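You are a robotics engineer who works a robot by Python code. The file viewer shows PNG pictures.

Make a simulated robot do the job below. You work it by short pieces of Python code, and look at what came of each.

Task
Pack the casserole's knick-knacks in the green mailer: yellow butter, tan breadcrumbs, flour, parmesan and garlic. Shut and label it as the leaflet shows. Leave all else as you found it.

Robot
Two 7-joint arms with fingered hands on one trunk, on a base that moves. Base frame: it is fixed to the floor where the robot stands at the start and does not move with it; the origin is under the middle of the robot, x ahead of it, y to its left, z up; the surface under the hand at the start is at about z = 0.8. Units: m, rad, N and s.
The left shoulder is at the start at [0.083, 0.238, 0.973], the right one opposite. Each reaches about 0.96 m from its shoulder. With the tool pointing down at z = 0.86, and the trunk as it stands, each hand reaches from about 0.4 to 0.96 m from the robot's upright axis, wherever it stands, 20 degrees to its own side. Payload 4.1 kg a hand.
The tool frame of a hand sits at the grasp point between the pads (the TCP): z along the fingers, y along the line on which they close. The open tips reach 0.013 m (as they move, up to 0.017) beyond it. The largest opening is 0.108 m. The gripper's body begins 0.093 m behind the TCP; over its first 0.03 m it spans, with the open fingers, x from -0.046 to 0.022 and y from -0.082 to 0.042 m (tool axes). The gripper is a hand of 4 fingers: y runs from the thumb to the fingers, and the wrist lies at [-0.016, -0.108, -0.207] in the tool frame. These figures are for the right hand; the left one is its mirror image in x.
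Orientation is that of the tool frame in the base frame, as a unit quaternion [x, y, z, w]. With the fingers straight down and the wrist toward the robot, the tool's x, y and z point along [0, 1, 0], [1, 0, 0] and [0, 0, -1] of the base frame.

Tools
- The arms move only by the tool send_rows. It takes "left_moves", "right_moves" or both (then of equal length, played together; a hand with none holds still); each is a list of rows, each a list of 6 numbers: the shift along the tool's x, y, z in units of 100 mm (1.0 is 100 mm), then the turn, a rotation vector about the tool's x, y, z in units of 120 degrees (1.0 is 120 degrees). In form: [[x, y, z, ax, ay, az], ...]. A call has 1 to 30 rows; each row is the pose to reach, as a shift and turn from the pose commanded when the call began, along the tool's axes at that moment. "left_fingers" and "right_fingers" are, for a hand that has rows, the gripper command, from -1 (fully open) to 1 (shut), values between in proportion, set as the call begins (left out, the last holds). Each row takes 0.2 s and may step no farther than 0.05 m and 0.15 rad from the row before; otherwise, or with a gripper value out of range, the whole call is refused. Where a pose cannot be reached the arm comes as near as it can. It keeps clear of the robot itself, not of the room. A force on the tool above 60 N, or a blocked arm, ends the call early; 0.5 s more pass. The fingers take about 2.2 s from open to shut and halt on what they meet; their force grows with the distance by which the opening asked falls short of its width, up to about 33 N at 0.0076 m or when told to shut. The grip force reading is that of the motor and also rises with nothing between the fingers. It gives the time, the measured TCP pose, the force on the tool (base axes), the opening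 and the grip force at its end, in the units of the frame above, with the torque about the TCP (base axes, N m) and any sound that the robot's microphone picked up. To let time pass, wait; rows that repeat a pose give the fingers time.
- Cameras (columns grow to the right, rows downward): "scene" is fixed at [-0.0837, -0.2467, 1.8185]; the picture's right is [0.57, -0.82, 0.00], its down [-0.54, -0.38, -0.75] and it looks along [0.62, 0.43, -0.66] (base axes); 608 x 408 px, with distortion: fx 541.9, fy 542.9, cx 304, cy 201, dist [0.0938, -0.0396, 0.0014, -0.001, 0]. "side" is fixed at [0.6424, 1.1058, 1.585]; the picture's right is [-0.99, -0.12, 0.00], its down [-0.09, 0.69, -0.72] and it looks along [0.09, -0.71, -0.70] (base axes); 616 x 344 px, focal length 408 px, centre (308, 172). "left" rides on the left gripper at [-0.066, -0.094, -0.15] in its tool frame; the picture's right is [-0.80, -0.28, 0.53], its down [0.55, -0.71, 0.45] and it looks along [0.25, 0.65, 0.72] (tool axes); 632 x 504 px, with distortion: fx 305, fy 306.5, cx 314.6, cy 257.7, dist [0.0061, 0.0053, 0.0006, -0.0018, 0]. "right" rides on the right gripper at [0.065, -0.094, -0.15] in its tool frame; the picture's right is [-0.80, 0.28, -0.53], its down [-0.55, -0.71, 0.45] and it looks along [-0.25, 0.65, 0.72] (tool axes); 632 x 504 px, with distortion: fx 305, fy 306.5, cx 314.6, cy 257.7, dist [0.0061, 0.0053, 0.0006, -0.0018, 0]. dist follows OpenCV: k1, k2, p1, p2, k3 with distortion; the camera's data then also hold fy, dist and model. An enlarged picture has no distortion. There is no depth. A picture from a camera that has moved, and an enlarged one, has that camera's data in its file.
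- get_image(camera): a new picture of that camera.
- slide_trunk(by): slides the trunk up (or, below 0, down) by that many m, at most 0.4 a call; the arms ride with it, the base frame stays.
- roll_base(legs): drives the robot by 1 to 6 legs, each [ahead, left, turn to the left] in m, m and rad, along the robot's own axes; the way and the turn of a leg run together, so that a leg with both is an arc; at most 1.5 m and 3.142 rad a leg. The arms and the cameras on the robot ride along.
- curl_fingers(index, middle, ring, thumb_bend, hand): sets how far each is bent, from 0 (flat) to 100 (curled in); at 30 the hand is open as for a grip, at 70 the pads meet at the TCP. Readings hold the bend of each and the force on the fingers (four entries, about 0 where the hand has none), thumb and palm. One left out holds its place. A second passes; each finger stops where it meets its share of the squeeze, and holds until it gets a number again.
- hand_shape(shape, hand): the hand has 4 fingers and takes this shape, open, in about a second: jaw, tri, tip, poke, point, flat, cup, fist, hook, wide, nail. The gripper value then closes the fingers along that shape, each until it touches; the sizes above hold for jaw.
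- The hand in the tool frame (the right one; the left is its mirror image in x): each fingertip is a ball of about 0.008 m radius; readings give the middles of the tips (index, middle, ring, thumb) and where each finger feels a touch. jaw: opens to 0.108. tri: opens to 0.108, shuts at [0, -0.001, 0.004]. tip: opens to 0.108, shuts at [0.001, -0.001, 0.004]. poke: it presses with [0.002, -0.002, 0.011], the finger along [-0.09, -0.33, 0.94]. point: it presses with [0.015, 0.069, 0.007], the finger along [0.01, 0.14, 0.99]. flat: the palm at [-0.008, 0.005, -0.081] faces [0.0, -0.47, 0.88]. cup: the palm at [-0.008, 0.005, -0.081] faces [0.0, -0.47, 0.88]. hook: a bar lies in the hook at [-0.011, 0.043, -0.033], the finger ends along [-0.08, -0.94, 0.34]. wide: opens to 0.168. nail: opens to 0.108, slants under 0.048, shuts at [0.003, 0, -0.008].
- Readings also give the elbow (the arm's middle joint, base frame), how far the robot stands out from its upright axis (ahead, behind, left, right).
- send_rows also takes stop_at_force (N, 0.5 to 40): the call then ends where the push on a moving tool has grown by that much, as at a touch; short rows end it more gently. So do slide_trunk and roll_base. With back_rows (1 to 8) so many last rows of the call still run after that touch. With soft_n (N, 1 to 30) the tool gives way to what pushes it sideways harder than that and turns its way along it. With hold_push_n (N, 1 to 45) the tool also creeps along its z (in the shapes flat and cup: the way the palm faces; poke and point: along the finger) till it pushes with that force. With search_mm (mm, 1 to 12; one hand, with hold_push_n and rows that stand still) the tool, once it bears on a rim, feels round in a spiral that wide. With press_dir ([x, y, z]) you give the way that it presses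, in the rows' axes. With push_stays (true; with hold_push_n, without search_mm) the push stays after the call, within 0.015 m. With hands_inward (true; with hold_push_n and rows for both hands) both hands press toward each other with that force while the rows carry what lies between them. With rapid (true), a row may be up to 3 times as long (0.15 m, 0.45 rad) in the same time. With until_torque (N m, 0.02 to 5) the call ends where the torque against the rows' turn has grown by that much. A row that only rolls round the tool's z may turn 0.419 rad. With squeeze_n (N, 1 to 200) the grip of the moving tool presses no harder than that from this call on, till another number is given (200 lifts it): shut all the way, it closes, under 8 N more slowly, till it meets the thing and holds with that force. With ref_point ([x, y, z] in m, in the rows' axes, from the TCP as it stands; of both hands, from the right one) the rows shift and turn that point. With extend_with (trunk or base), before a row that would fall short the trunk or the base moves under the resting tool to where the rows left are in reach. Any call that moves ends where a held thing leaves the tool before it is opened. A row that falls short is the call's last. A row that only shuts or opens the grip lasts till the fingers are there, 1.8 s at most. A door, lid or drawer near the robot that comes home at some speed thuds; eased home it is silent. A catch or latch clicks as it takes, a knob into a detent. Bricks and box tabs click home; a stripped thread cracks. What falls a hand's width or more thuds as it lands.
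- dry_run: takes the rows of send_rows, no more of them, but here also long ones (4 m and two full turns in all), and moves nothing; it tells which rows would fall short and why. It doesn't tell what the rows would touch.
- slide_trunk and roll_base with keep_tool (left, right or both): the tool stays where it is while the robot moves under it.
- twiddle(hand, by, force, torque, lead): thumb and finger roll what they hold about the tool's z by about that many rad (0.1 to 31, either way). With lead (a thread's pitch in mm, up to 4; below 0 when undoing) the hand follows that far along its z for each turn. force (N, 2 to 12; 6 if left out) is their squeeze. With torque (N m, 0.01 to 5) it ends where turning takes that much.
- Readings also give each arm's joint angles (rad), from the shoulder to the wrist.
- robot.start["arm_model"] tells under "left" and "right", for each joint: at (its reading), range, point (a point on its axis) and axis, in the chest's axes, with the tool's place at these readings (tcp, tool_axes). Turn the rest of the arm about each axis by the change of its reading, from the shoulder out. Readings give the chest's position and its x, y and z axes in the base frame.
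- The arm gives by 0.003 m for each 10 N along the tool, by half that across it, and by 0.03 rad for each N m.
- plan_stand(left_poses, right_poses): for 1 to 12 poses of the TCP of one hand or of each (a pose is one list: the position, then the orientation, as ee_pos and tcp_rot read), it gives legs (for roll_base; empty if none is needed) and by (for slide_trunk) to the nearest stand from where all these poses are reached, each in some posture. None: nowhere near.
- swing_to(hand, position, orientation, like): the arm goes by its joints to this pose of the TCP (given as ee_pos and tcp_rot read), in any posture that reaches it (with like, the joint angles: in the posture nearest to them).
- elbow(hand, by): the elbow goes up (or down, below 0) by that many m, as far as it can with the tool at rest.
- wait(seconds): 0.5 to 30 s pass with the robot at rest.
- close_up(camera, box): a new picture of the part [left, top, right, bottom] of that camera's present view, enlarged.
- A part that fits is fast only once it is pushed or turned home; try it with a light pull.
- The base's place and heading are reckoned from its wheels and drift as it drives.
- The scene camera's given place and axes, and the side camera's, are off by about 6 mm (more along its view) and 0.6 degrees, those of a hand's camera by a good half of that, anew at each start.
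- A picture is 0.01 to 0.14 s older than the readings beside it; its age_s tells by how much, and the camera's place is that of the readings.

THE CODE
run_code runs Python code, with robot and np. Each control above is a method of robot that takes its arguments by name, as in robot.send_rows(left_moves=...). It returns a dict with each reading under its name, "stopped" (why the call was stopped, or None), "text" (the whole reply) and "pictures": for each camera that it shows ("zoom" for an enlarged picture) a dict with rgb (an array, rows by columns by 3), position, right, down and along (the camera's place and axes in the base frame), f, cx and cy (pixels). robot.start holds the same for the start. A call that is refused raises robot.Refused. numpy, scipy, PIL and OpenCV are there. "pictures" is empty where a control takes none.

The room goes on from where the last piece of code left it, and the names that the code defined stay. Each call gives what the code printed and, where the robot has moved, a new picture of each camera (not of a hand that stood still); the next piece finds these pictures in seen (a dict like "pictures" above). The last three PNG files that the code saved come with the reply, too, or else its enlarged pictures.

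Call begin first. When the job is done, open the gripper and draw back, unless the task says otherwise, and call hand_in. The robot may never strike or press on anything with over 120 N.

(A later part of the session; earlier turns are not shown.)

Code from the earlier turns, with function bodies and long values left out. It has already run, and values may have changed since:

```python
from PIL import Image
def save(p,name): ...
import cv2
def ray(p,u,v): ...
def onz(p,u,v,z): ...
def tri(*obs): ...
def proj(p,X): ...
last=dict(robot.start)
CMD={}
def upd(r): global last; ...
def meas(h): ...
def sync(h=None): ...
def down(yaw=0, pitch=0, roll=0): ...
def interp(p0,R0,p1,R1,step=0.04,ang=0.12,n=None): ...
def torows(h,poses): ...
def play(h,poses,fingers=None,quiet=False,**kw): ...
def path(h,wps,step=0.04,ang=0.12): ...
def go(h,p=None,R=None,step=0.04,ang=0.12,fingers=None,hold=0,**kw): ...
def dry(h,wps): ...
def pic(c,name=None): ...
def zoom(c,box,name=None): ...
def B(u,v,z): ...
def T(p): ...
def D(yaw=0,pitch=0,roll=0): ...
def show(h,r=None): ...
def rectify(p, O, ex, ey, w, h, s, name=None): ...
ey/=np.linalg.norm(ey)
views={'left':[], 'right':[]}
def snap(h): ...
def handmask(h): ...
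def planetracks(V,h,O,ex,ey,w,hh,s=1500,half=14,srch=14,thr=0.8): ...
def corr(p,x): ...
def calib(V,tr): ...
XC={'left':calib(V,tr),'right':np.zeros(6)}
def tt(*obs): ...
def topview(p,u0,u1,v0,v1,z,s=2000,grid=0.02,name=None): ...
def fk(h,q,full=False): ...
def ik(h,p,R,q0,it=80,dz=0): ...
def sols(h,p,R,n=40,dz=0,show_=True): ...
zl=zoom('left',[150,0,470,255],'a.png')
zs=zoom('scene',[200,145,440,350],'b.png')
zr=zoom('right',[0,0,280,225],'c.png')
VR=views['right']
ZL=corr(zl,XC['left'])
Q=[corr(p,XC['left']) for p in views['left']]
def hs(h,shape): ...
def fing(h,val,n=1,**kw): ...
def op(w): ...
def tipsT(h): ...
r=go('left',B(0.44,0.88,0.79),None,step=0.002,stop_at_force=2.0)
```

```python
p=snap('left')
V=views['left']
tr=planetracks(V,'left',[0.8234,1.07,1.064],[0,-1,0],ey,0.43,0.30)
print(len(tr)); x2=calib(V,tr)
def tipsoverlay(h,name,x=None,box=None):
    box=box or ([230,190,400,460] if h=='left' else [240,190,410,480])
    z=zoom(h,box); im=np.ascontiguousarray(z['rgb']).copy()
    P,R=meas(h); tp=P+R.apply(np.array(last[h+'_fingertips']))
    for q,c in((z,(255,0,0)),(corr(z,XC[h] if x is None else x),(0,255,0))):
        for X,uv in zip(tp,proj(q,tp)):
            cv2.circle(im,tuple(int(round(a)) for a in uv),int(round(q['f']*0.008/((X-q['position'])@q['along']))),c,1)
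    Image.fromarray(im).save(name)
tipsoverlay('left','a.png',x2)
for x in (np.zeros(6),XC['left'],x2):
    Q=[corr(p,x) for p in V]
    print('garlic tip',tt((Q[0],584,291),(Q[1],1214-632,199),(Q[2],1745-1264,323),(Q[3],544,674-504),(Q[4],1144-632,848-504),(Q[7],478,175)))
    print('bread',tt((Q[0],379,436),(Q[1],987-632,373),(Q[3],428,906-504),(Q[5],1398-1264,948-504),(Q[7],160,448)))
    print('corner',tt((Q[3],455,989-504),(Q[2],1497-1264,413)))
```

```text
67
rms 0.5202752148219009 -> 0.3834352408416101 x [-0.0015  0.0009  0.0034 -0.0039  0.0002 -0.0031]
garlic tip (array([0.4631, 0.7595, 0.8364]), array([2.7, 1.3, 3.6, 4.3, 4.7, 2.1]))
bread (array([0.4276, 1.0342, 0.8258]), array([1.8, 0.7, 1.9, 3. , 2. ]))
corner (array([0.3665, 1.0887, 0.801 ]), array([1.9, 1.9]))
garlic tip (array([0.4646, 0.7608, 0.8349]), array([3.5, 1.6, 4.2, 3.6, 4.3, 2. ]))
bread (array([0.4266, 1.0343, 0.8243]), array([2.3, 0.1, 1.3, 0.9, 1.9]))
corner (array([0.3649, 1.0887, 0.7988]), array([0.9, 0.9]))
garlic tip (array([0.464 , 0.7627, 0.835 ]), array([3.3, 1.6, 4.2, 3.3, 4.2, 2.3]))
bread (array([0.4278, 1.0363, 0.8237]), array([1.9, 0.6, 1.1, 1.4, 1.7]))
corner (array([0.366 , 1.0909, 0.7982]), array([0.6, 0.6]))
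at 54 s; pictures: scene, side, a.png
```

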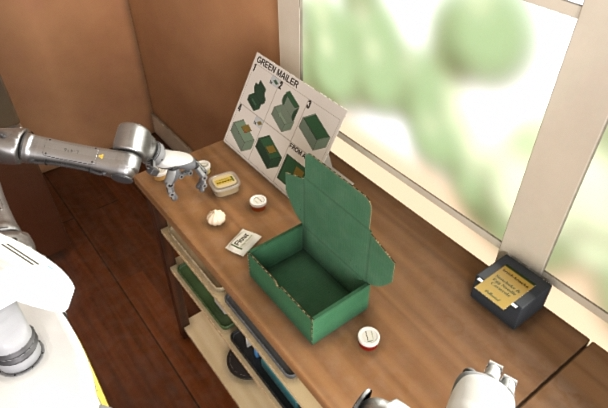

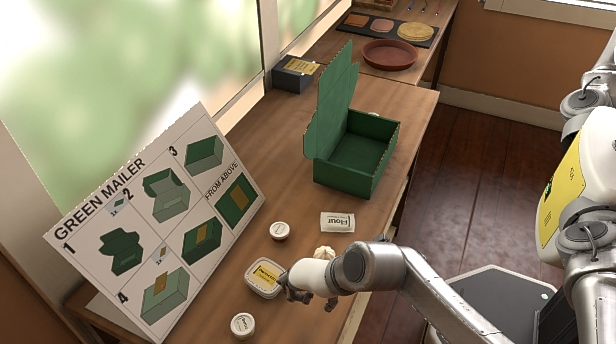

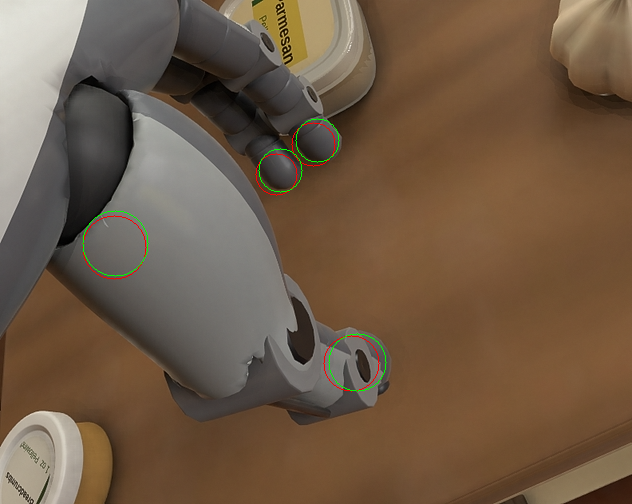

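```python
XC['left']=x2
def goT(h,u,v,z,R=None,fix=True,**kw):
    r=go(h,B(u,v,z),R,**kw)
    return r
goT('left',0.44,0.88,0.89,D(0))
goT('left',0.427,1.035,0.89,D(0),fingers=op(0.068))
goT('left',0.427,1.035,0.852,D(0),step=0.015)
p=corr(pic('left'),XC['left'])
topview(p,0.36,0.6,0.93,1.1,0.826,3000,name='a.png'); print(tipsT('left'))
```

```text
left t 55.2 T [0.4402 0.8795 0.8873] cmd-meas [-0.0002  0.0005  0.0027] dang 0.004 F(T) [-0.4  0.4 -0.1] open 0.0601 grip 0.0 stop None
left t 56.5 T [0.4293 1.0372 0.8847] cmd-meas [-0.0023 -0.0022  0.0053] dang 0.006 F(T) [-0.2  0.4 -0.1] open 0.0672 grip 0.1 stop None
left t 57.7 T [0.4283 1.0364 0.8485] cmd-meas [-0.0013 -0.0014  0.0035] dang 0.003 F(T) [-0.7  0.1  0.8] open 0.0673 grip 0.1 stop None
[[0.4686 1.0268 0.8446]
 [0.4696 1.0456 0.8446]
 [0.4206 1.0634 0.9085]
 [0.387  1.0407 0.846 ]]
at 58 s; pictures: scene, left, side, a.png
```

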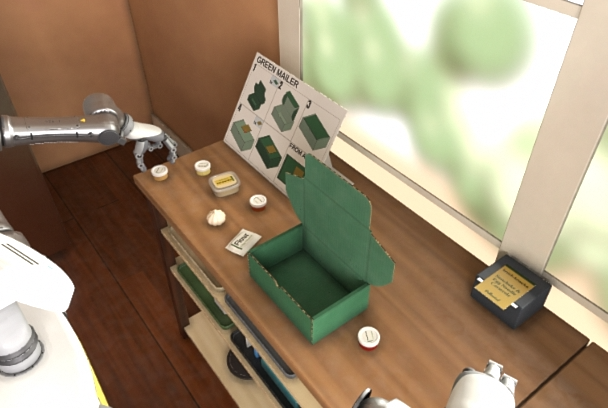

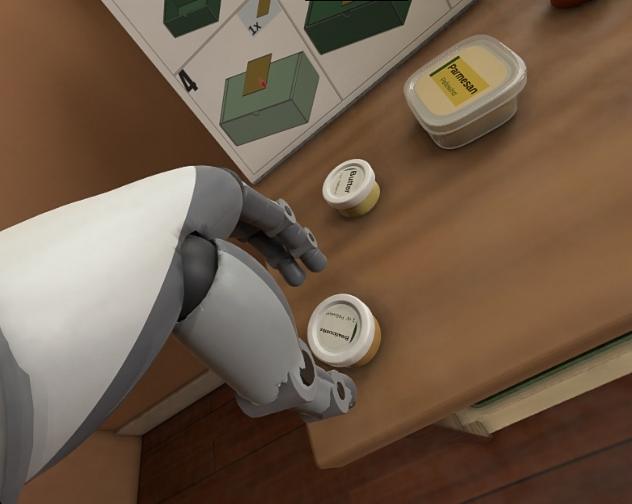

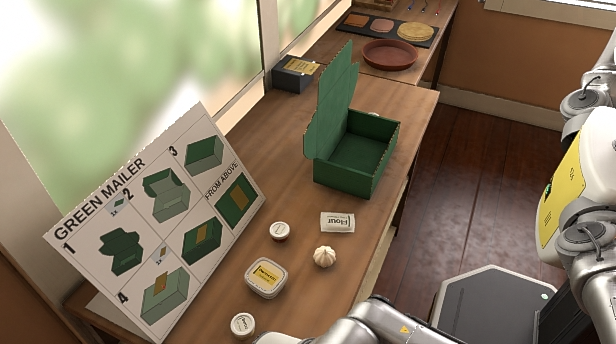

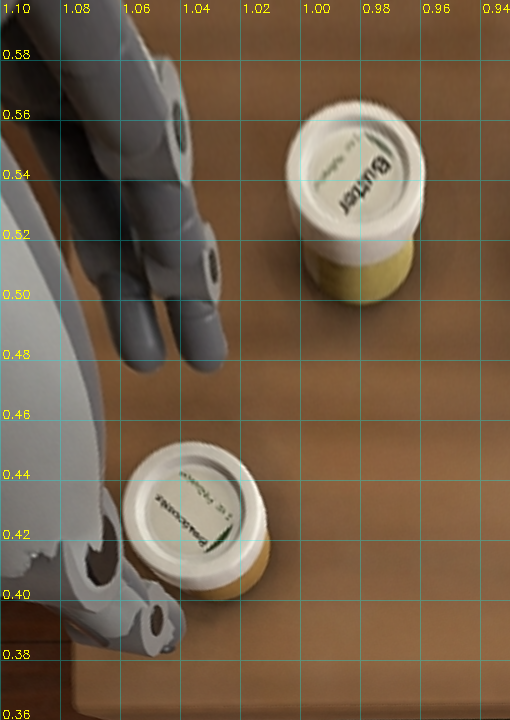

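```python
def fix(h,tol=0.001,n=2):
    for i in range(n):
        tg=CMD[h]; p,R=meas(h)
        if np.linalg.norm(tg[0]-p)<tol and (tg[1].inv()*R).magnitude()<0.008: break
        sync(h); play(h,[tg]*2,quiet=True)
    show(h)
goT('left',0.429,1.036,0.84,D(0),step=0.01); fix('left')
goT('left',0.429,1.036,0.8175,D(0),step=0.008,stop_at_force=5)
r=fing('left',1.0,6,squeeze_n=6)
```

```text
left t 58.5 T [0.4287 1.0369 0.8374] cmd-meas [ 0.0003 -0.0009  0.0026] dang 0.003 F(T) [-0.4 -0.1  0.6] open 0.0673 grip 0.0 stop None
left t 59.7 T [0.4288 1.0341 0.8414] cmd-meas [ 0.0002  0.0019 -0.0014] dang 0.006 F(T) [-0.6  0.3 -0.1] open 0.0673 grip 0.1 stop None
left t 61.2 T [0.4286 1.0336 0.8173] cmd-meas [0.0004 0.0024 0.0002] dang 0.004 F(T) [ 0.  -0.7 -1. ] open 0.0673 grip 0.0 stop None
left t 63.6 T [0.4287 1.0336 0.8174] cmd-meas [0.0003 0.0024 0.0001] dang 0.004 F(T) [ 0.6  0.1 -0.3] open 0.0356 grip 4.1 stop None
  tips [[-0.0085, 0.0231, 0.0044], [0.0092, 0.0257, 0.0041], [0.0268, -0.0061, -0.0677], [0.0018, -0.0271, 0.0031]] bend [59.0, 57.0, 100.0, 57.0] ff [1.3, 2.0, 0.0, 0.1, 2.7, 0.0]
at 64 s; pictures: scene, left, side
```

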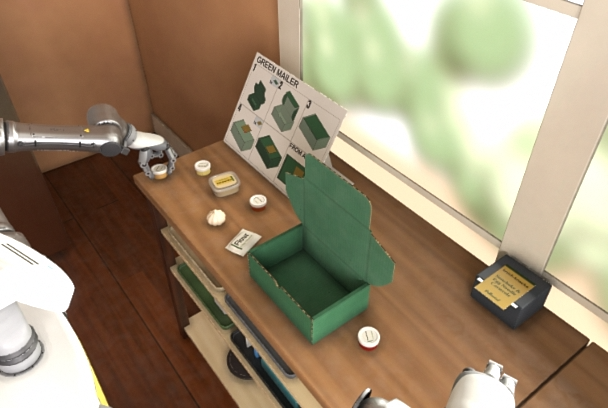

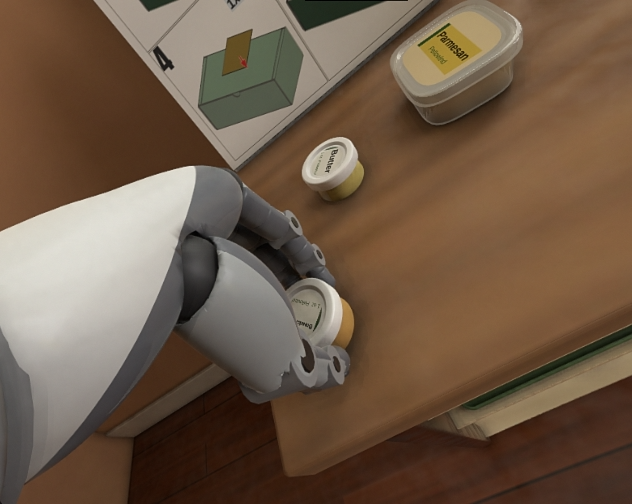

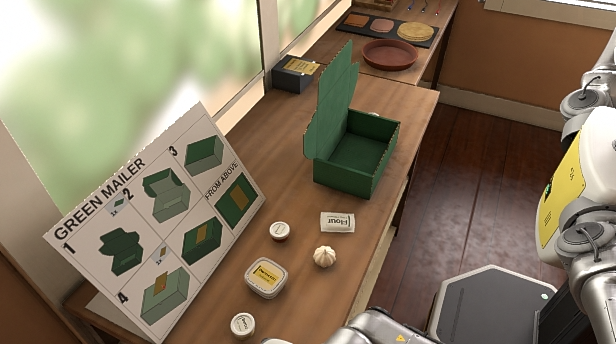

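```python
goT('left',0.429,1.034,0.85,D(0),step=0.01)
play('left',path('left',[(B(0.43,1.0,0.94),D(0)),(B(0.46,0.6,0.94),D(0)),(B(0.495,0.365,0.93),D(0))],step=0.035)); fix('left')
print(last['left_joint angles'])
zoom('side',[290,60,450,220],'a.png'); 
```

```text
left t 64.8 T [0.4292 1.0324 0.8514] cmd-meas [-0.0002  0.0016 -0.0014] dang 0.006 F(T) [-0.2  0.  -0.1] open 0.0371 grip 4.1 stop None
left t 69.7 T [0.4944 0.3609 0.9333] cmd-meas [ 0.0006  0.0041 -0.0033] dang 0.007 F(T) [ 0.1  0.  -0.5] open 0.0353 grip 4.0 stop None
left t 71.5 T [0.4936 0.3653 0.9312] cmd-meas [ 0.0014 -0.0003 -0.0012] dang 0.006 F(T) [ 0.4  0.4 -0.7] open 0.0345 grip 4.5 stop None
[1.702, 0.595, -1.168, 1.976, 1.176, -1.714, 1.684]
at 71 s; pictures: scene, left, side, a.png
```

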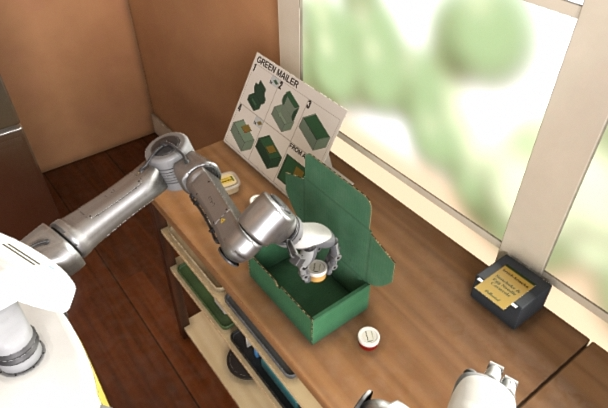

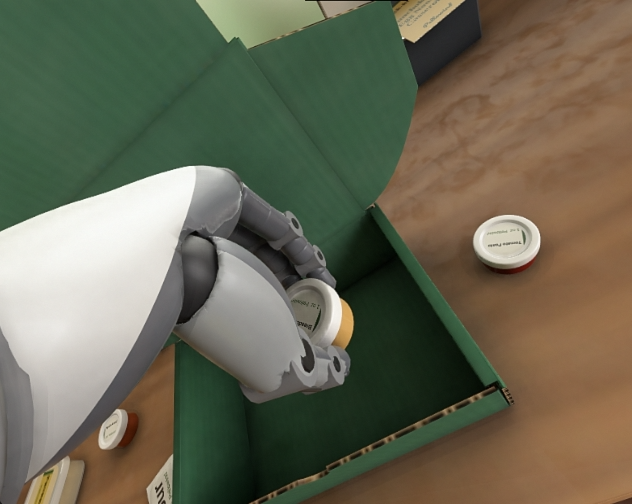

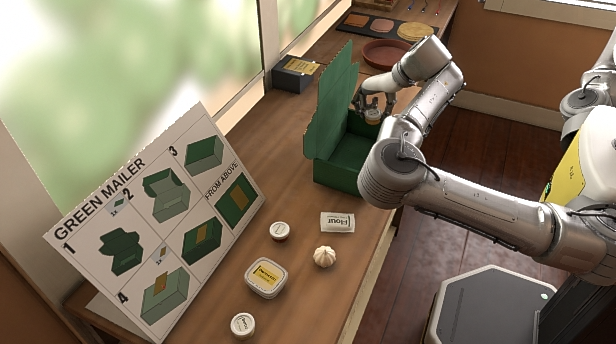

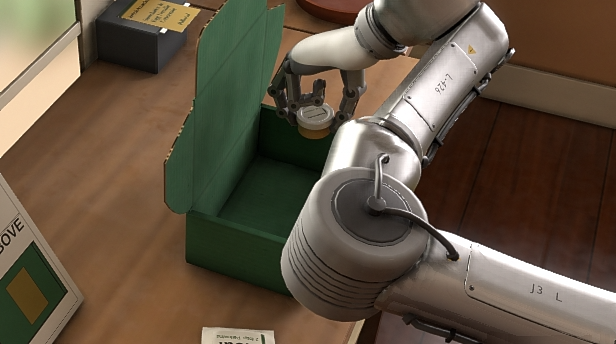

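```python
p=corr(seen['left'],XC['left']); views['left'].append(dict(seen['left']))
print('FR top',T(onz(p,509,391,0.882)),'BR top',T(onz(p,374,205,0.882)), last['left_elbow'])
goT('left',0.495,0.365,0.84,D(0),step=0.01,stop_at_force=4)
goT('left',0.495,0.365,0.817,D(0),step=0.002,stop_at_force=2.5)
print(last['left_finger forces'])
```

```text
FR top [0.4285 0.2987 0.882 ] BR top [0.5921 0.3027 0.882 ] [0.5604, 0.5755, 1.0776]
left t 75.4 T [0.4944 0.3676 0.8406] cmd-meas [ 0.0006 -0.0026 -0.0006] dang 0.005 F(T) [ 0.  -0.4  0.7] open 0.0351 grip 3.4 stop None
left t 78.1 T [0.494  0.3677 0.8178] cmd-meas [ 0.001  -0.0027 -0.0008] dang 0.006 F(T) [ 0.4  0.  -0.8] open 0.0351 grip 4.8 stop None
[1.4, 2.9, 0.0, 0.1, 3.1, 0.1]
at 78 s; pictures: scene, left, side
```

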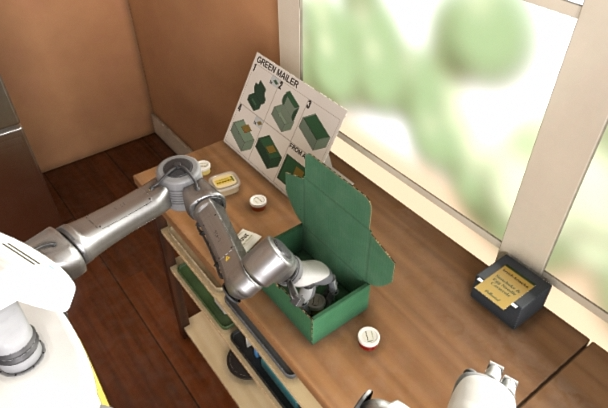

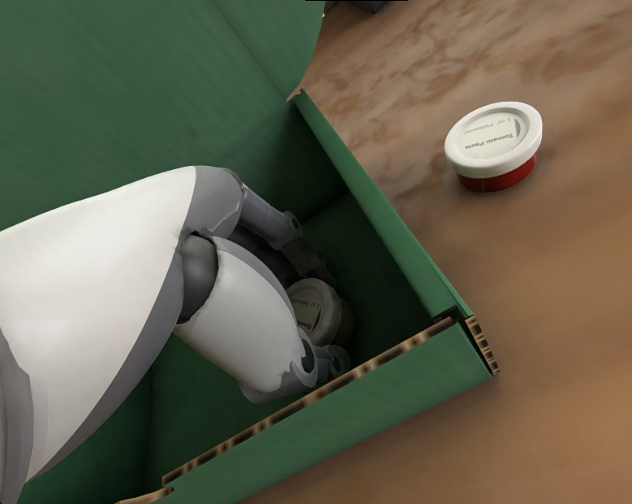

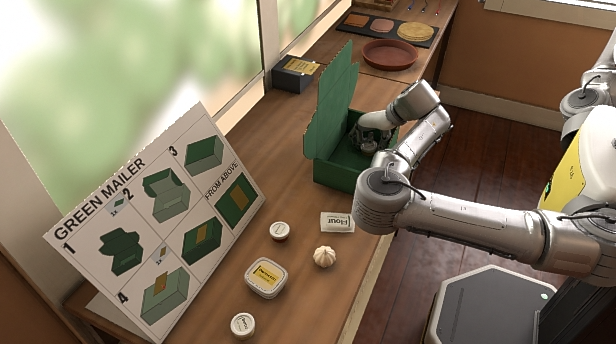

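```python
r=goT('left',0.493,0.363,0.811,D(0),step=0.0015,stop_at_force=2.0)
print(last['left_finger forces'],tipsT('left'))
```

```text
left t 79.4 T [0.494  0.3658 0.8173] cmd-meas [0. 0. 0.] dang 0.000 F(T) [ 1.1 -0.7  0. ] open 0.0355 grip 4.2 stop stopped in row 4 (left hand): the force on the tool changed by as much as was asked; the commanded pose now lies on the row's line, as far along as the tool got
[1.0, 2.7, 0.1, 0.0, 3.1, 0.0] [[0.5163 0.3567 0.813 ]
 [0.5189 0.3744 0.8127]
 [0.4888 0.3927 0.8858]
 [0.4678 0.3678 0.8137]]
at 79 s; pictures: scene, side
```

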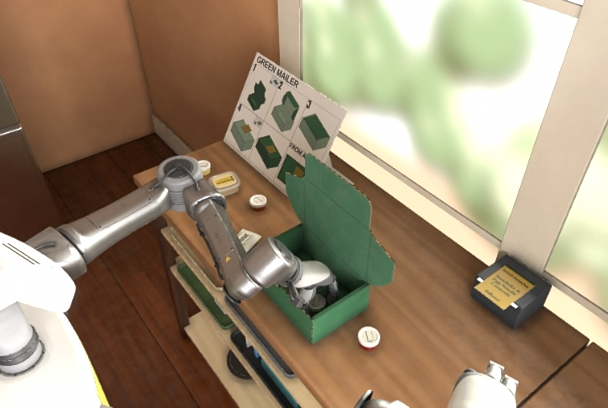

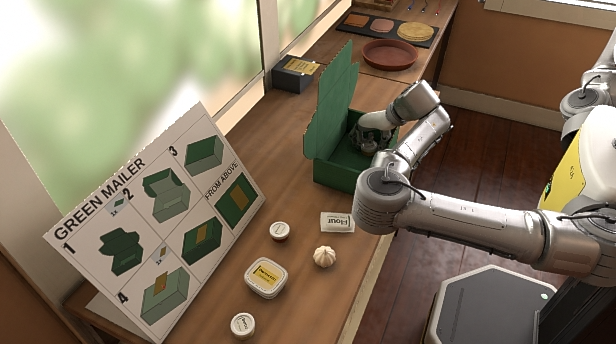

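```python
fing('left',op(0.056),4)
goT('left',0.494,0.366,0.86,D(0),step=0.008,stop_at_force=4)
goT('left',0.494,0.366,0.94,D(0),step=0.02)
pic('left','a.png')
play('left',path('left',[(B(0.46,0.6,0.94),D(0)),(B(0.543,0.982,0.92),D(0))],step=0.04),fingers=op(0.066))
goT('left',0.543,0.982,0.85,D(0),step=0.02); fix('left')
p=corr(pic('left'),XC['left'])
topview(p,0.46,0.66,0.8,1.05,0.826,3000,name='b.png'); print(tipsT('left'))
```

```text
left t 81.3 T [0.4942 0.3659 0.8171] cmd-meas [-0.0002 -0.0001  0.0002] dang 0.000 F(T) [0.4 0.2 0. ] open 0.056 grip 0.0 stop None
  tips [[-0.0089, 0.0349, 0.0035], [0.0089, 0.0353, 0.0034], [0.0268, -0.0066, -0.0596], [0.0049, -0.0369, 0.0032]] bend [49.0, 50.0, 95.0, 49.0] ff [0.1, 0.1, 0.1, 0.0, 0.0, 0.0]
left t 83.5 T [0.493  0.3652 0.8591] cmd-meas [0.001  0.0008 0.0009] dang 0.004 F(T) [ 0.1  0.9 -0.3] open 0.056 grip 0.2 stop None
left t 84.7 T [0.4921 0.3659 0.9385] cmd-meas [0.0019 0.0001 0.0015] dang 0.004 F(T) [ 0.9 -0.1  0.3] open 0.056 grip 0.0 stop None
left t 89.1 T [0.5461 0.9814 0.9167] cmd-meas [-0.0031  0.0006  0.0033] dang 0.004 F(T) [ 0.1 -0.6  0.1] open 0.0637 grip 0.0 stop None
left t 90.4 T [0.5454 0.9802 0.8506] cmd-meas [-0.0024  0.0018 -0.0006] dang 0.004 F(T) [-1.1  0.5 -1.1] open 0.0637 grip 0.0 stop None
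left t 91.6 T [0.5412 0.9821 0.8523] cmd-meas [ 0.0018 -0.0001 -0.0023] dang 0.005 F(T) [-0.6  0.5 -0.1] open 0.0637 grip 0.1 stop None
[[0.5813 0.9736 0.8475]
 [0.5809 0.9913 0.8484]
 [0.5349 1.0087 0.912 ]
 [0.5011 0.9869 0.849 ]]
at 92 s; pictures: scene, left, side, a.png, b.png
```

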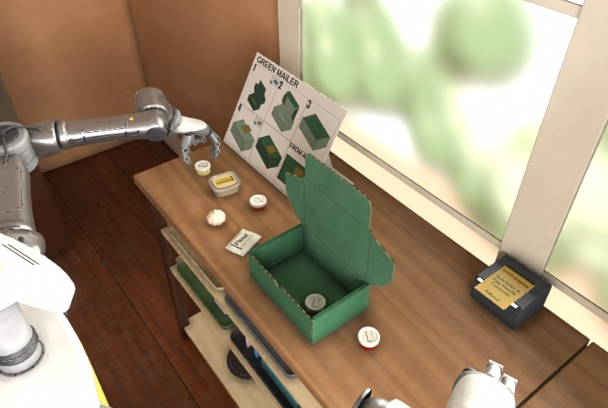

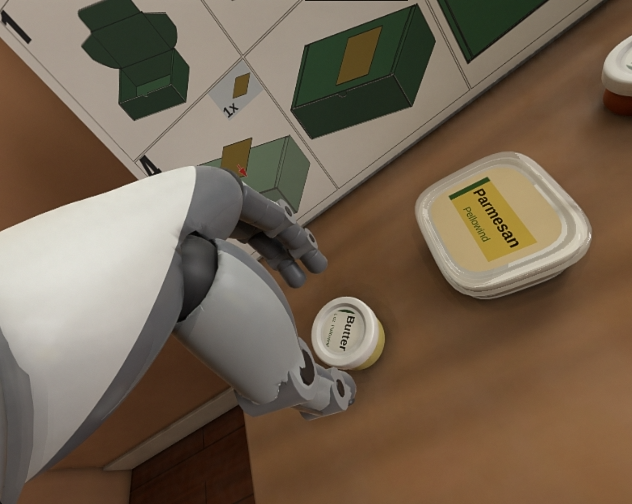

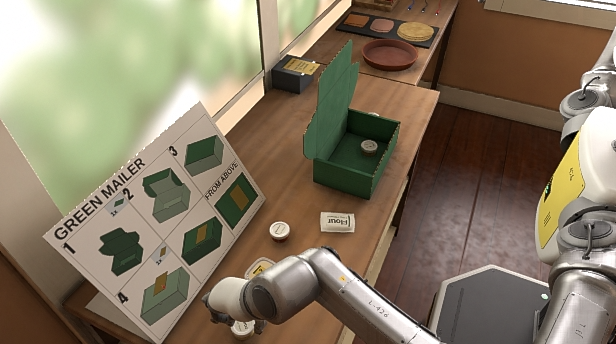

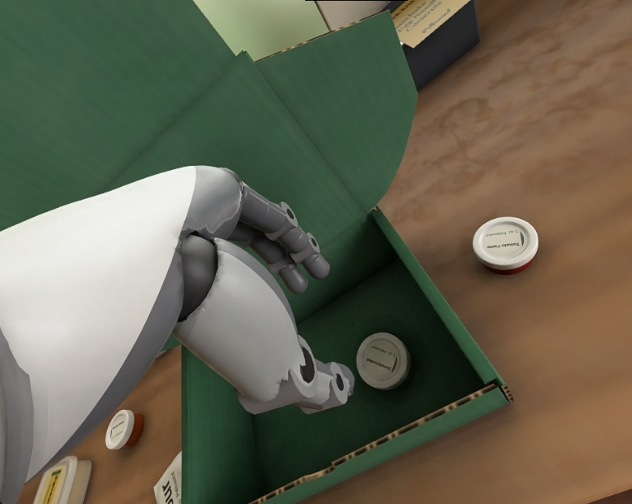

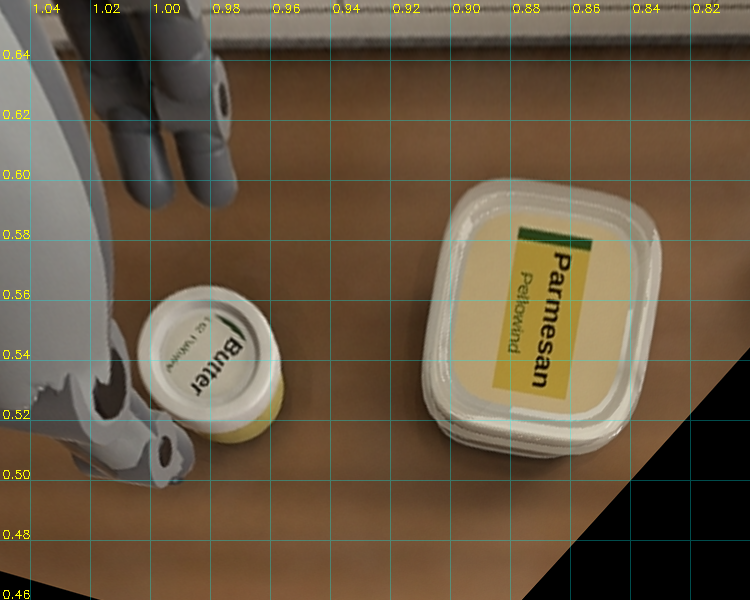

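```python
goT('left',0.5435,0.981,0.8165,D(0),step=0.008,stop_at_force=5)
r=fing('left',1.0,6,squeeze_n=6)
if 0.03<r['left_opening']<0.046:
    goT('left',0.5435,0.981,0.85,D(0),step=0.01)
    play('left',path('left',[(B(0.52,0.96,0.94),D(0)),(B(0.47,0.6,0.94),D(0)),(B(0.492,0.418,0.93),D(0))],step=0.035)); fix('left')
```

```text
left t 93.5 T [0.542  0.9823 0.8172] cmd-meas [ 0.0015 -0.0013 -0.0007] dang 0.008 F(T) [-0.4  0.1  0.3] open 0.0637 grip 0.1 stop None
left t 96.0 T [0.5422 0.9815 0.8179] cmd-meas [ 0.0013 -0.0005 -0.0014] dang 0.008 F(T) [-0.5  0.9 -0.7] open 0.0393 grip 5.3 stop None
  tips [[-0.0095, 0.0258, 0.0036], [0.0092, 0.0263, 0.0037], [0.0268, -0.0065, -0.07], [0.0017, -0.0283, 0.002]] bend [56.0, 57.0, 100.0, 54.0] ff [2.4, 2.2, 0.0, 0.1, 4.5, 0.0]
left t 97.3 T [0.5416 0.9824 0.851 ] cmd-meas [ 0.0019 -0.0014 -0.001 ] dang 0.008 F(T) [ 0.2  0.9 -0.9] open 0.0385 grip 6.3 stop None
left t 102.6 T [0.4938 0.4202 0.9306] cmd-meas [-0.0018 -0.0022 -0.0006] dang 0.006 F(T) [-0.1  0.1 -0.1] open 0.0385 grip 5.7 stop None
left t 104.4 T [0.4917 0.418  0.9304] cmd-meas [ 0.0003 -0.     -0.0004] dang 0.007 F(T) [-0.5  0.2 -0.5] open 0.0386 grip 6.0 stop None
at 104 s; pictures: scene, left, side
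```

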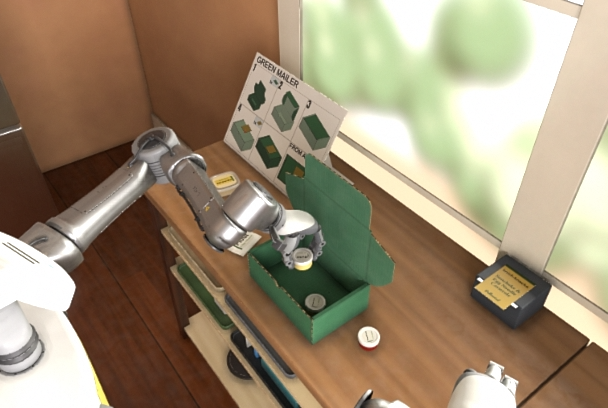

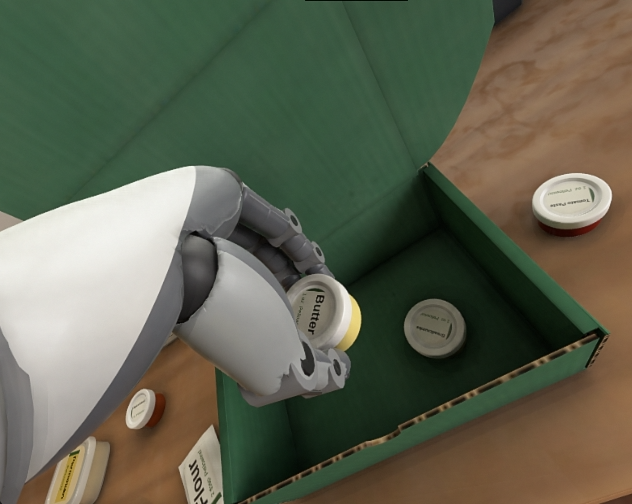

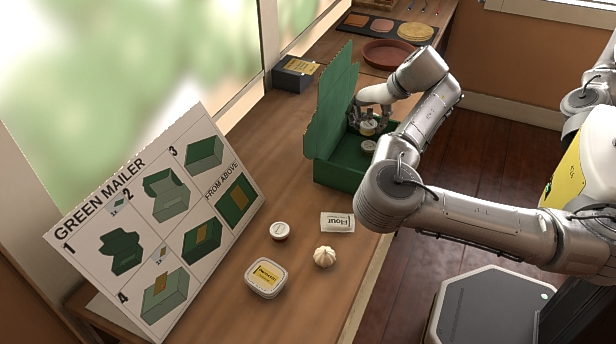

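```python
p=corr(seen['left'],XC['left']); print('bread in box',T(onz(p,434,326,0.828)))
goT('left',0.492,0.418,0.835,D(0),step=0.01,stop_at_force=4)
r=goT('left',0.492,0.418,0.812,D(0),step=0.002,stop_at_force=2.0)
if last['left_ee_pos'][2]<0.826:
    fing('left',op(0.056),4)
    goT('left',0.493,0.418,0.86,D(0),step=0.008,stop_at_force=4)
    goT('left',0.492,0.418,0.94,D(0),step=0.02)
    pic('left','a.png')
    play('left',path('left',[(B(0.463,0.762,0.93),D(0))],step=0.04),fingers=op(0.074))
    goT('left',0.463,0.762,0.862,D(0),step=0.02); fix('left')
    p=corr(pic('left'),XC['left'])
    topview(p,0.39,0.56,0.58,0.83,0.812,3000,name='b.png'); print(tipsT('left'))
```

```text
bread in box [0.4926 0.3687 0.828 ]
left t 108.7 T [0.4902 0.4176 0.8345] cmd-meas [0.0018 0.0004 0.0005] dang 0.007 F(T) [ 0.3  0.5 -0.3] open 0.0385 grip 6.2 stop None
left t 111.3 T [0.4904 0.4182 0.8188] cmd-meas [0. 0. 0.] dang 0.000 F(T) [-0.3  0.   0. ] open 0.0347 grip 5.9 stop stopped in row 11 (left hand): the force on the tool changed by as much as was asked; the commanded pose now lies on the row's line, as far along as the tool got
left t 113.3 T [0.4904 0.4182 0.8189] cmd-meas [ 0.      0.     -0.0001] dang 0.000 F(T) [-0.7  0.4  1.1] open 0.0561 grip 0.0 stop None
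  tips [[-0.0098, 0.0343, 0.0036], [0.0093, 0.0352, 0.0041], [0.0266, -0.0073, -0.06], [0.0036, -0.0375, 0.0027]] bend [49.0, 49.0, 95.0, 48.0] ff [0.0, 0.1, 0.0, 0.1, 0.0, 0.1]
left t 115.3 T [0.4928 0.4174 0.8592] cmd-meas [0.0002 0.0006 0.0008] dang 0.004 F(T) [ 0.6 -0.6  0.6] open 0.0561 grip 0.0 stop None
left t 116.7 T [0.4928 0.4171 0.9415] cmd-meas [-0.0008  0.0009 -0.0015] dang 0.005 F(T) [-1.   0.2  0. ] open 0.0561 grip 0.1 stop None
left t 119.1 T [0.4675 0.7585 0.9277] cmd-meas [-0.0045  0.0035  0.0023] dang 0.004 F(T) [ 0.3  0.1 -0.6] open 0.0712 grip 0.0 stop None
left t 120.4 T [0.4648 0.7605 0.8618] cmd-meas [-0.0018  0.0015  0.0002] dang 0.004 F(T) [-0.3  0.4 -0.7] open 0.0712 grip 0.1 stop None
left t 121.7 T [0.4631 0.7612 0.8614] cmd-meas [-0.0001  0.0008  0.0006] dang 0.004 F(T) [0.2 0.8 0.3] open 0.0712 grip 0.0 stop None
[[0.5071 0.7503 0.857 ]
 [0.5068 0.77   0.8577]
 [0.4558 0.7879 0.9214]
 [0.4175 0.7656 0.8586]]
at 122 s; pictures: scene, left, side, a.png, b.png
```

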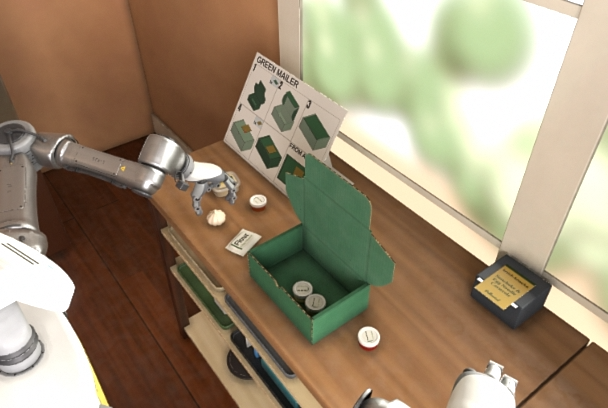

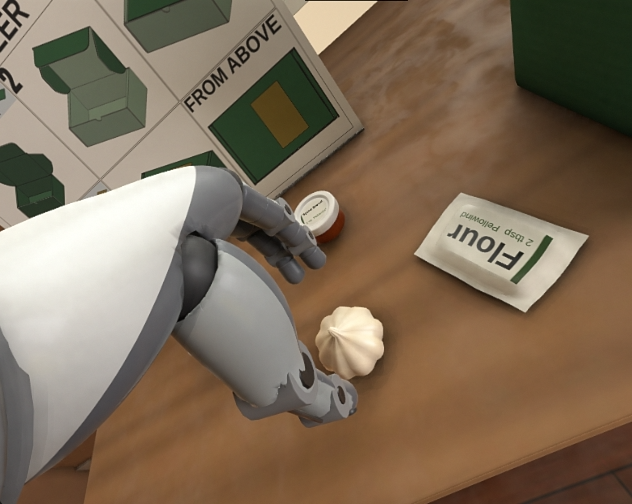

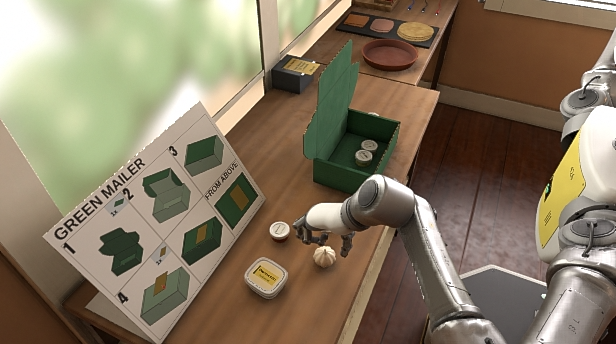

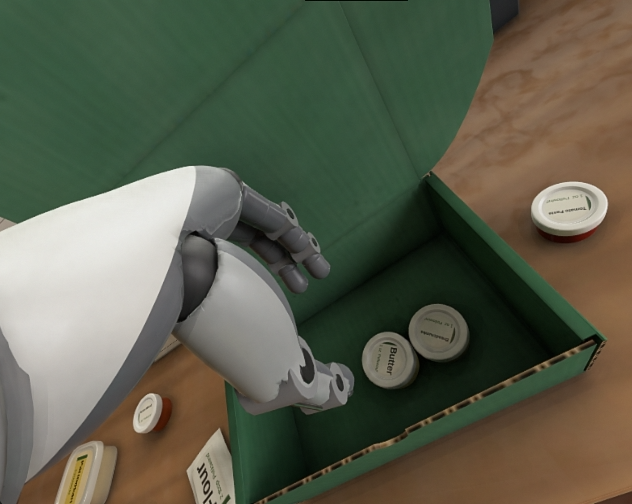

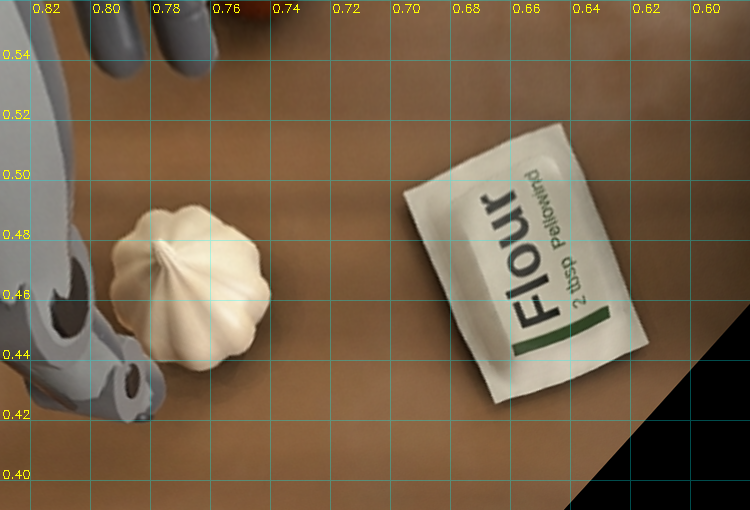

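```python
goT('left',0.464,0.765,0.84,D(0),step=0.008)
goT('left',0.464,0.765,0.814,D(0),step=0.004,stop_at_force=3)
r=fing('left',1.0,6,squeeze_n=7)
goT('left',0.464,0.765,0.85,D(0),step=0.008)
print(last['left_finger forces'])
```

```text
left t 122.8 T [0.4625 0.7654 0.8383] cmd-meas [ 0.0015 -0.0004  0.0017] dang 0.005 F(T) [-0.3 -0.2  1.1] open 0.0712 grip 0.0 stop None
left t 124.7 T [0.4624 0.7643 0.8136] cmd-meas [0.0016 0.0007 0.0004] dang 0.004 F(T) [ 0.2 -0.   0.9] open 0.0712 grip 0.1 stop None
left t 127.4 T [0.4625 0.7644 0.8137] cmd-meas [0.0015 0.0006 0.0003] dang 0.005 F(T) [ 0.9 -0.   2.4] open 0.0406 grip 7.1 stop None
  tips [[-0.0096, 0.0278, 0.0049], [0.0098, 0.0281, 0.0043], [0.0274, -0.0062, -0.0702], [0.0033, -0.0307, 0.0024]] bend [55.0, 55.0, 100.0, 54.0] ff [5.4, 3.3, 0.0, 0.1, 7.3, 0.0]
left t 128.9 T [0.462  0.7658 0.8486] cmd-meas [ 0.002  -0.0008  0.0014] dang 0.004 F(T) [ 0.9  0.2 -0.7] open 0.0402 grip 7.3 stop None
[3.8, 3.1, 0.0, 0.0, 7.3, 0.0]
at 129 s; pictures: scene, left, side
```

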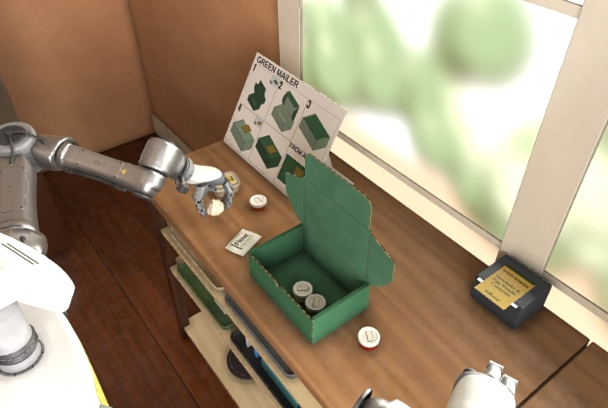

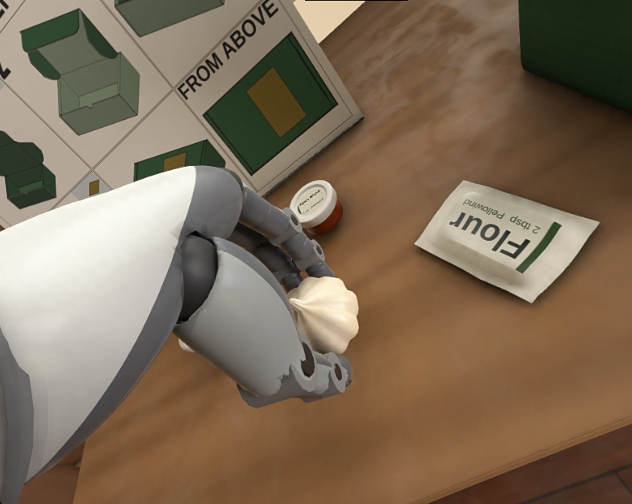

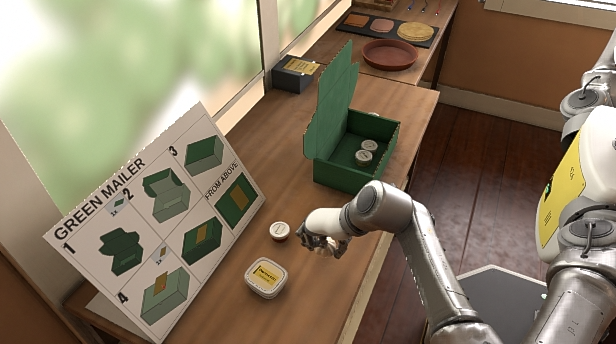

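```python
play('left',path('left',[(B(0.464,0.75,0.94),D(0)),(B(0.48,0.58,0.94),D(0)),(B(0.493,0.473,0.93),D(0))],step=0.035)); fix('left')
pic('left','a.png')
r=goT('left',0.493,0.473,0.835,D(0),step=0.01,stop_at_force=4)
if not r['stopped']:
    r=goT('left',0.493,0.473,0.81,D(0),step=0.002,stop_at_force=2.0)
    if last['left_ee_pos'][2]<0.824:
        fing('left',op(0.06),4)
        goT('left',0.494,0.473,0.86,D(0),step=0.008,stop_at_force=4)
        goT('left',0.494,0.473,0.94,D(0),step=0.02)
```

```text
left t 131.8 T [0.493  0.4735 0.9291] cmd-meas [ 0.     -0.0005  0.0009] dang 0.002 F(T) [-0.  -0.2 -0.5] open 0.041 grip 7.1 stop None
left t 133.6 T [0.4936 0.4735 0.9309] cmd-meas [-0.0006 -0.0005 -0.0009] dang 0.002 F(T) [-0.1 -0.9  0.3] open 0.0415 grip 7.1 stop None
left t 137.9 T [0.4932 0.4743 0.8346] cmd-meas [-0.0002 -0.0013  0.0004] dang 0.002 F(T) [-0.6 -0.4 -1.3] open 0.0415 grip 6.8 stop None
left t 140.8 T [0.4918 0.4721 0.8159] cmd-meas [0. 0. 0.] dang 0.000 F(T) [-0.3 -0.3 -0.6] open 0.0415 grip 7.7 stop stopped in row 12 (left hand): the force on the tool changed by as much as was asked; the commanded pose now lies on the row's line, as far along as the tool got
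left t 142.7 T [0.4919 0.4722 0.8159] cmd-meas [-0.0001 -0.      0.    ] dang 0.002 F(T) [-0.6 -0.5 -0.2] open 0.0607 grip 0.0 stop None
  tips [[-0.0101, 0.0376, 0.004], [0.0087, 0.0373, 0.0035], [0.0268, -0.0075, -0.06], [0.0041, -0.0393, 0.0025]] bend [47.0, 48.0, 95.0, 48.0] ff [0.0, 0.1, 0.0, 0.0, 0.1, 0.0]
left t 144.9 T [0.4945 0.4732 0.8589] cmd-meas [-0.0005 -0.0002  0.0011] dang 0.002 F(T) [ 1.2 -0.1  0.5] open 0.0607 grip 0.0 stop None
left t 146.2 T [0.4939 0.473  0.9418] cmd-meas [ 0.0001 -0.     -0.0018] dang 0.003 F(T) [ 0.3 -0.5  0.9] open 0.0607 grip 0.2 stop None
at 146 s; pictures: scene, left, side, a.png
```

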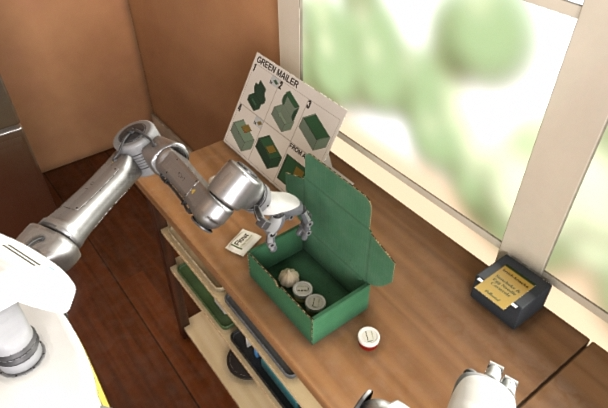

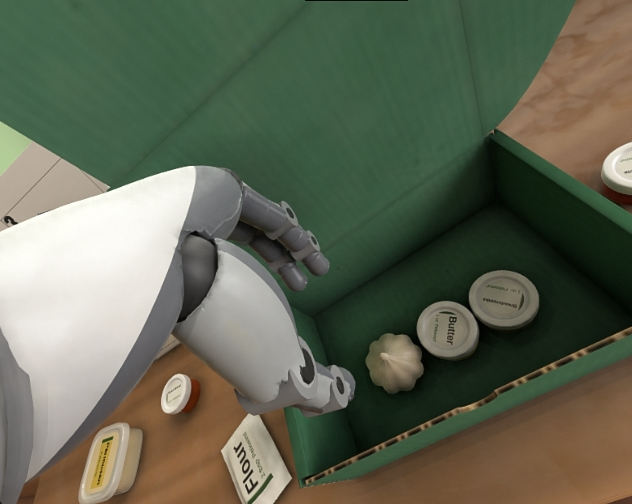

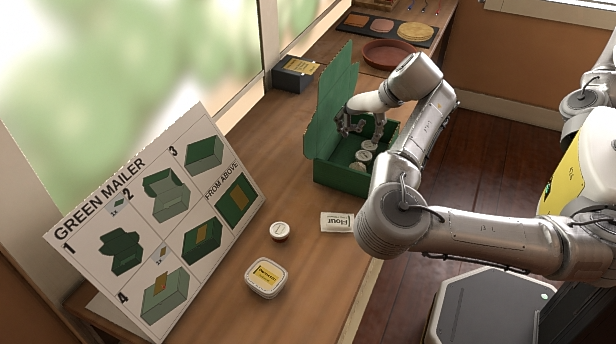

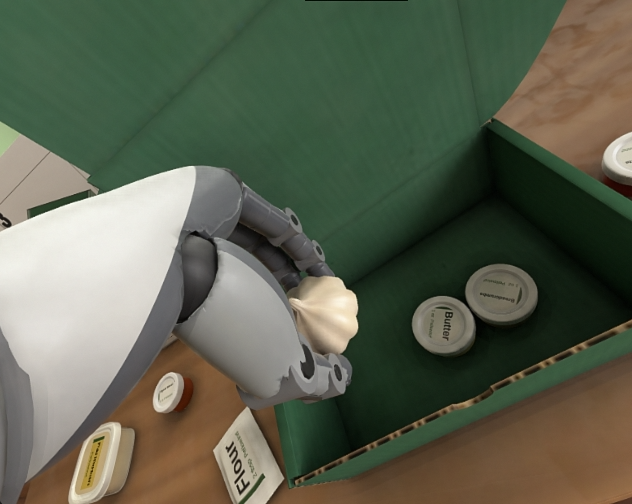

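```python
pa=corr(seen['left'],XC['left']); 
def bright(name,g=0.6):
    a=np.asarray(Image.open(name)).astype(float)/255; Image.fromarray((a**g*255).astype(np.uint8)).save(name)
topview(pa,0.41,0.63,0.28,0.57,0.828,3000,name='a.png'); bright('a.png')
topview(pa,0.41,0.63,0.28,0.57,0.801,3000,name='b.png'); bright('b.png')
topview(pa,0.41,0.63,0.28,0.57,0.881,3000,name='c.png'); bright('c.png')
Q=[corr(p,XC['left']) for p in views['left']]
```

```text
at 146 s; pictures: a.png, b.png, c.png
```

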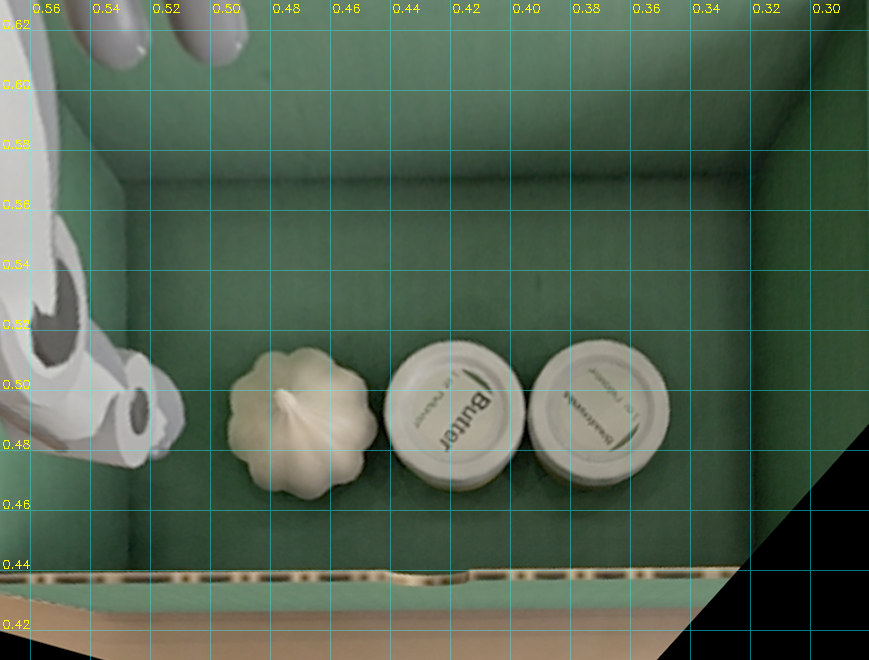

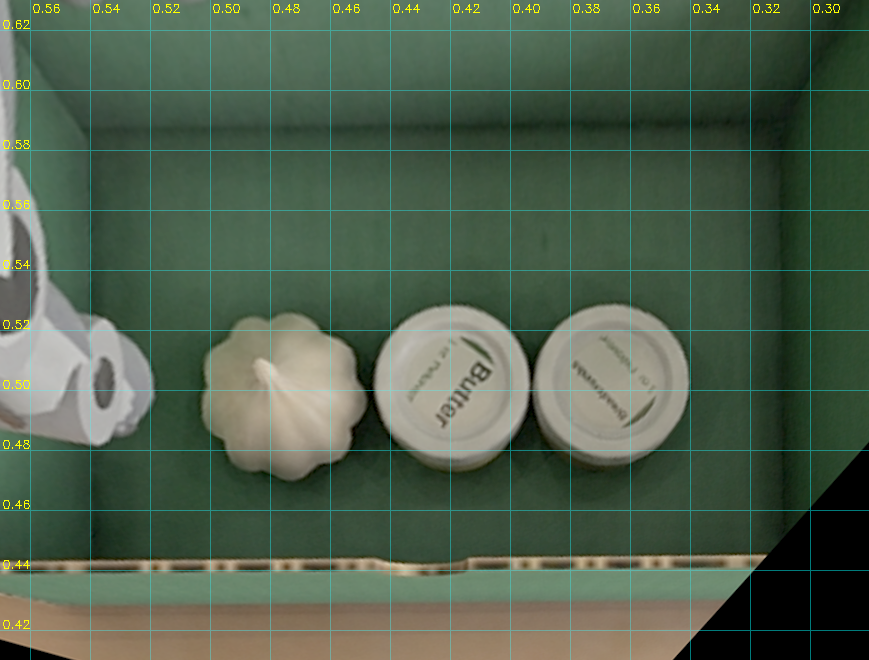

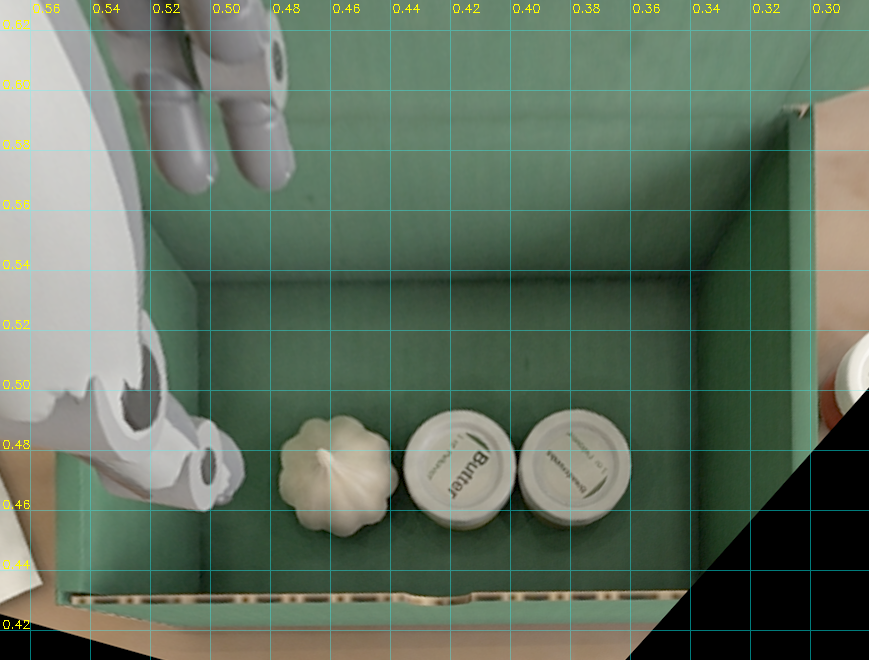

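```python
RP=D(-8,0,18)
dry('left',[(B(0.47,0.7,0.95),D(0)),(B(0.55,0.87,0.92),RP),(B(0.552,0.87,0.82),RP),(B(0.52,0.85,0.96),RP),(B(0.47,0.66,0.96),D(-90,0,18)),(B(0.52,0.42,0.95),D(-90,0,18)),(B(0.552,0.42,0.82),D(-90,0,18))])
play('left',path('left',[(B(0.47,0.7,0.95),D(0)),(B(0.55,0.868,0.92),RP)]),fingers=-1)
goT('left',0.552,0.868,0.875,RP,step=0.02); fix('left')
p=corr(pic('left'),XC['left'])
topview(p,0.48,0.64,0.79,0.95,0.832,4000,name='a.png')
topview(Q[1],0.48,0.64,0.79,0.95,0.832,4000,name='b.png'); print(tipsT('left'))
```

```text
every row is in reach
left fingertips at the last pose, as now bent (base frame): [[0.636, 0.198, 0.813], [0.653, 0.194, 0.82], [0.664, 0.238, 0.886], [0.671, 0.267, 0.819]]
left t 149.6 T [0.5502 0.869  0.9204] cmd-meas [-0.0002 -0.001  -0.0004] dang 0.004 F(T) [ 0.  -0.7  0.6] open 0.1059 grip 0.0 stop None
left t 150.6 T [0.5516 0.8699 0.8754] cmd-meas [ 0.0004 -0.0019 -0.0004] dang 0.001 F(T) [ 0.4  0.2 -0.5] open 0.1059 grip 0.1 stop None
left t 151.0 T [0.5523 0.8679 0.8753] cmd-meas [-0.0003  0.0001 -0.0003] dang 0.001 F(T) [-0.1 -0.3 -0.4] open 0.1059 grip 0.1 stop None
[[0.6117 0.8519 0.8681]
 [0.6141 0.8695 0.8746]
 [0.5458 0.8758 0.9406]
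 [0.4932 0.8842 0.8756]]
at 151 s; pictures: scene, left, side, a.png, b.png
```

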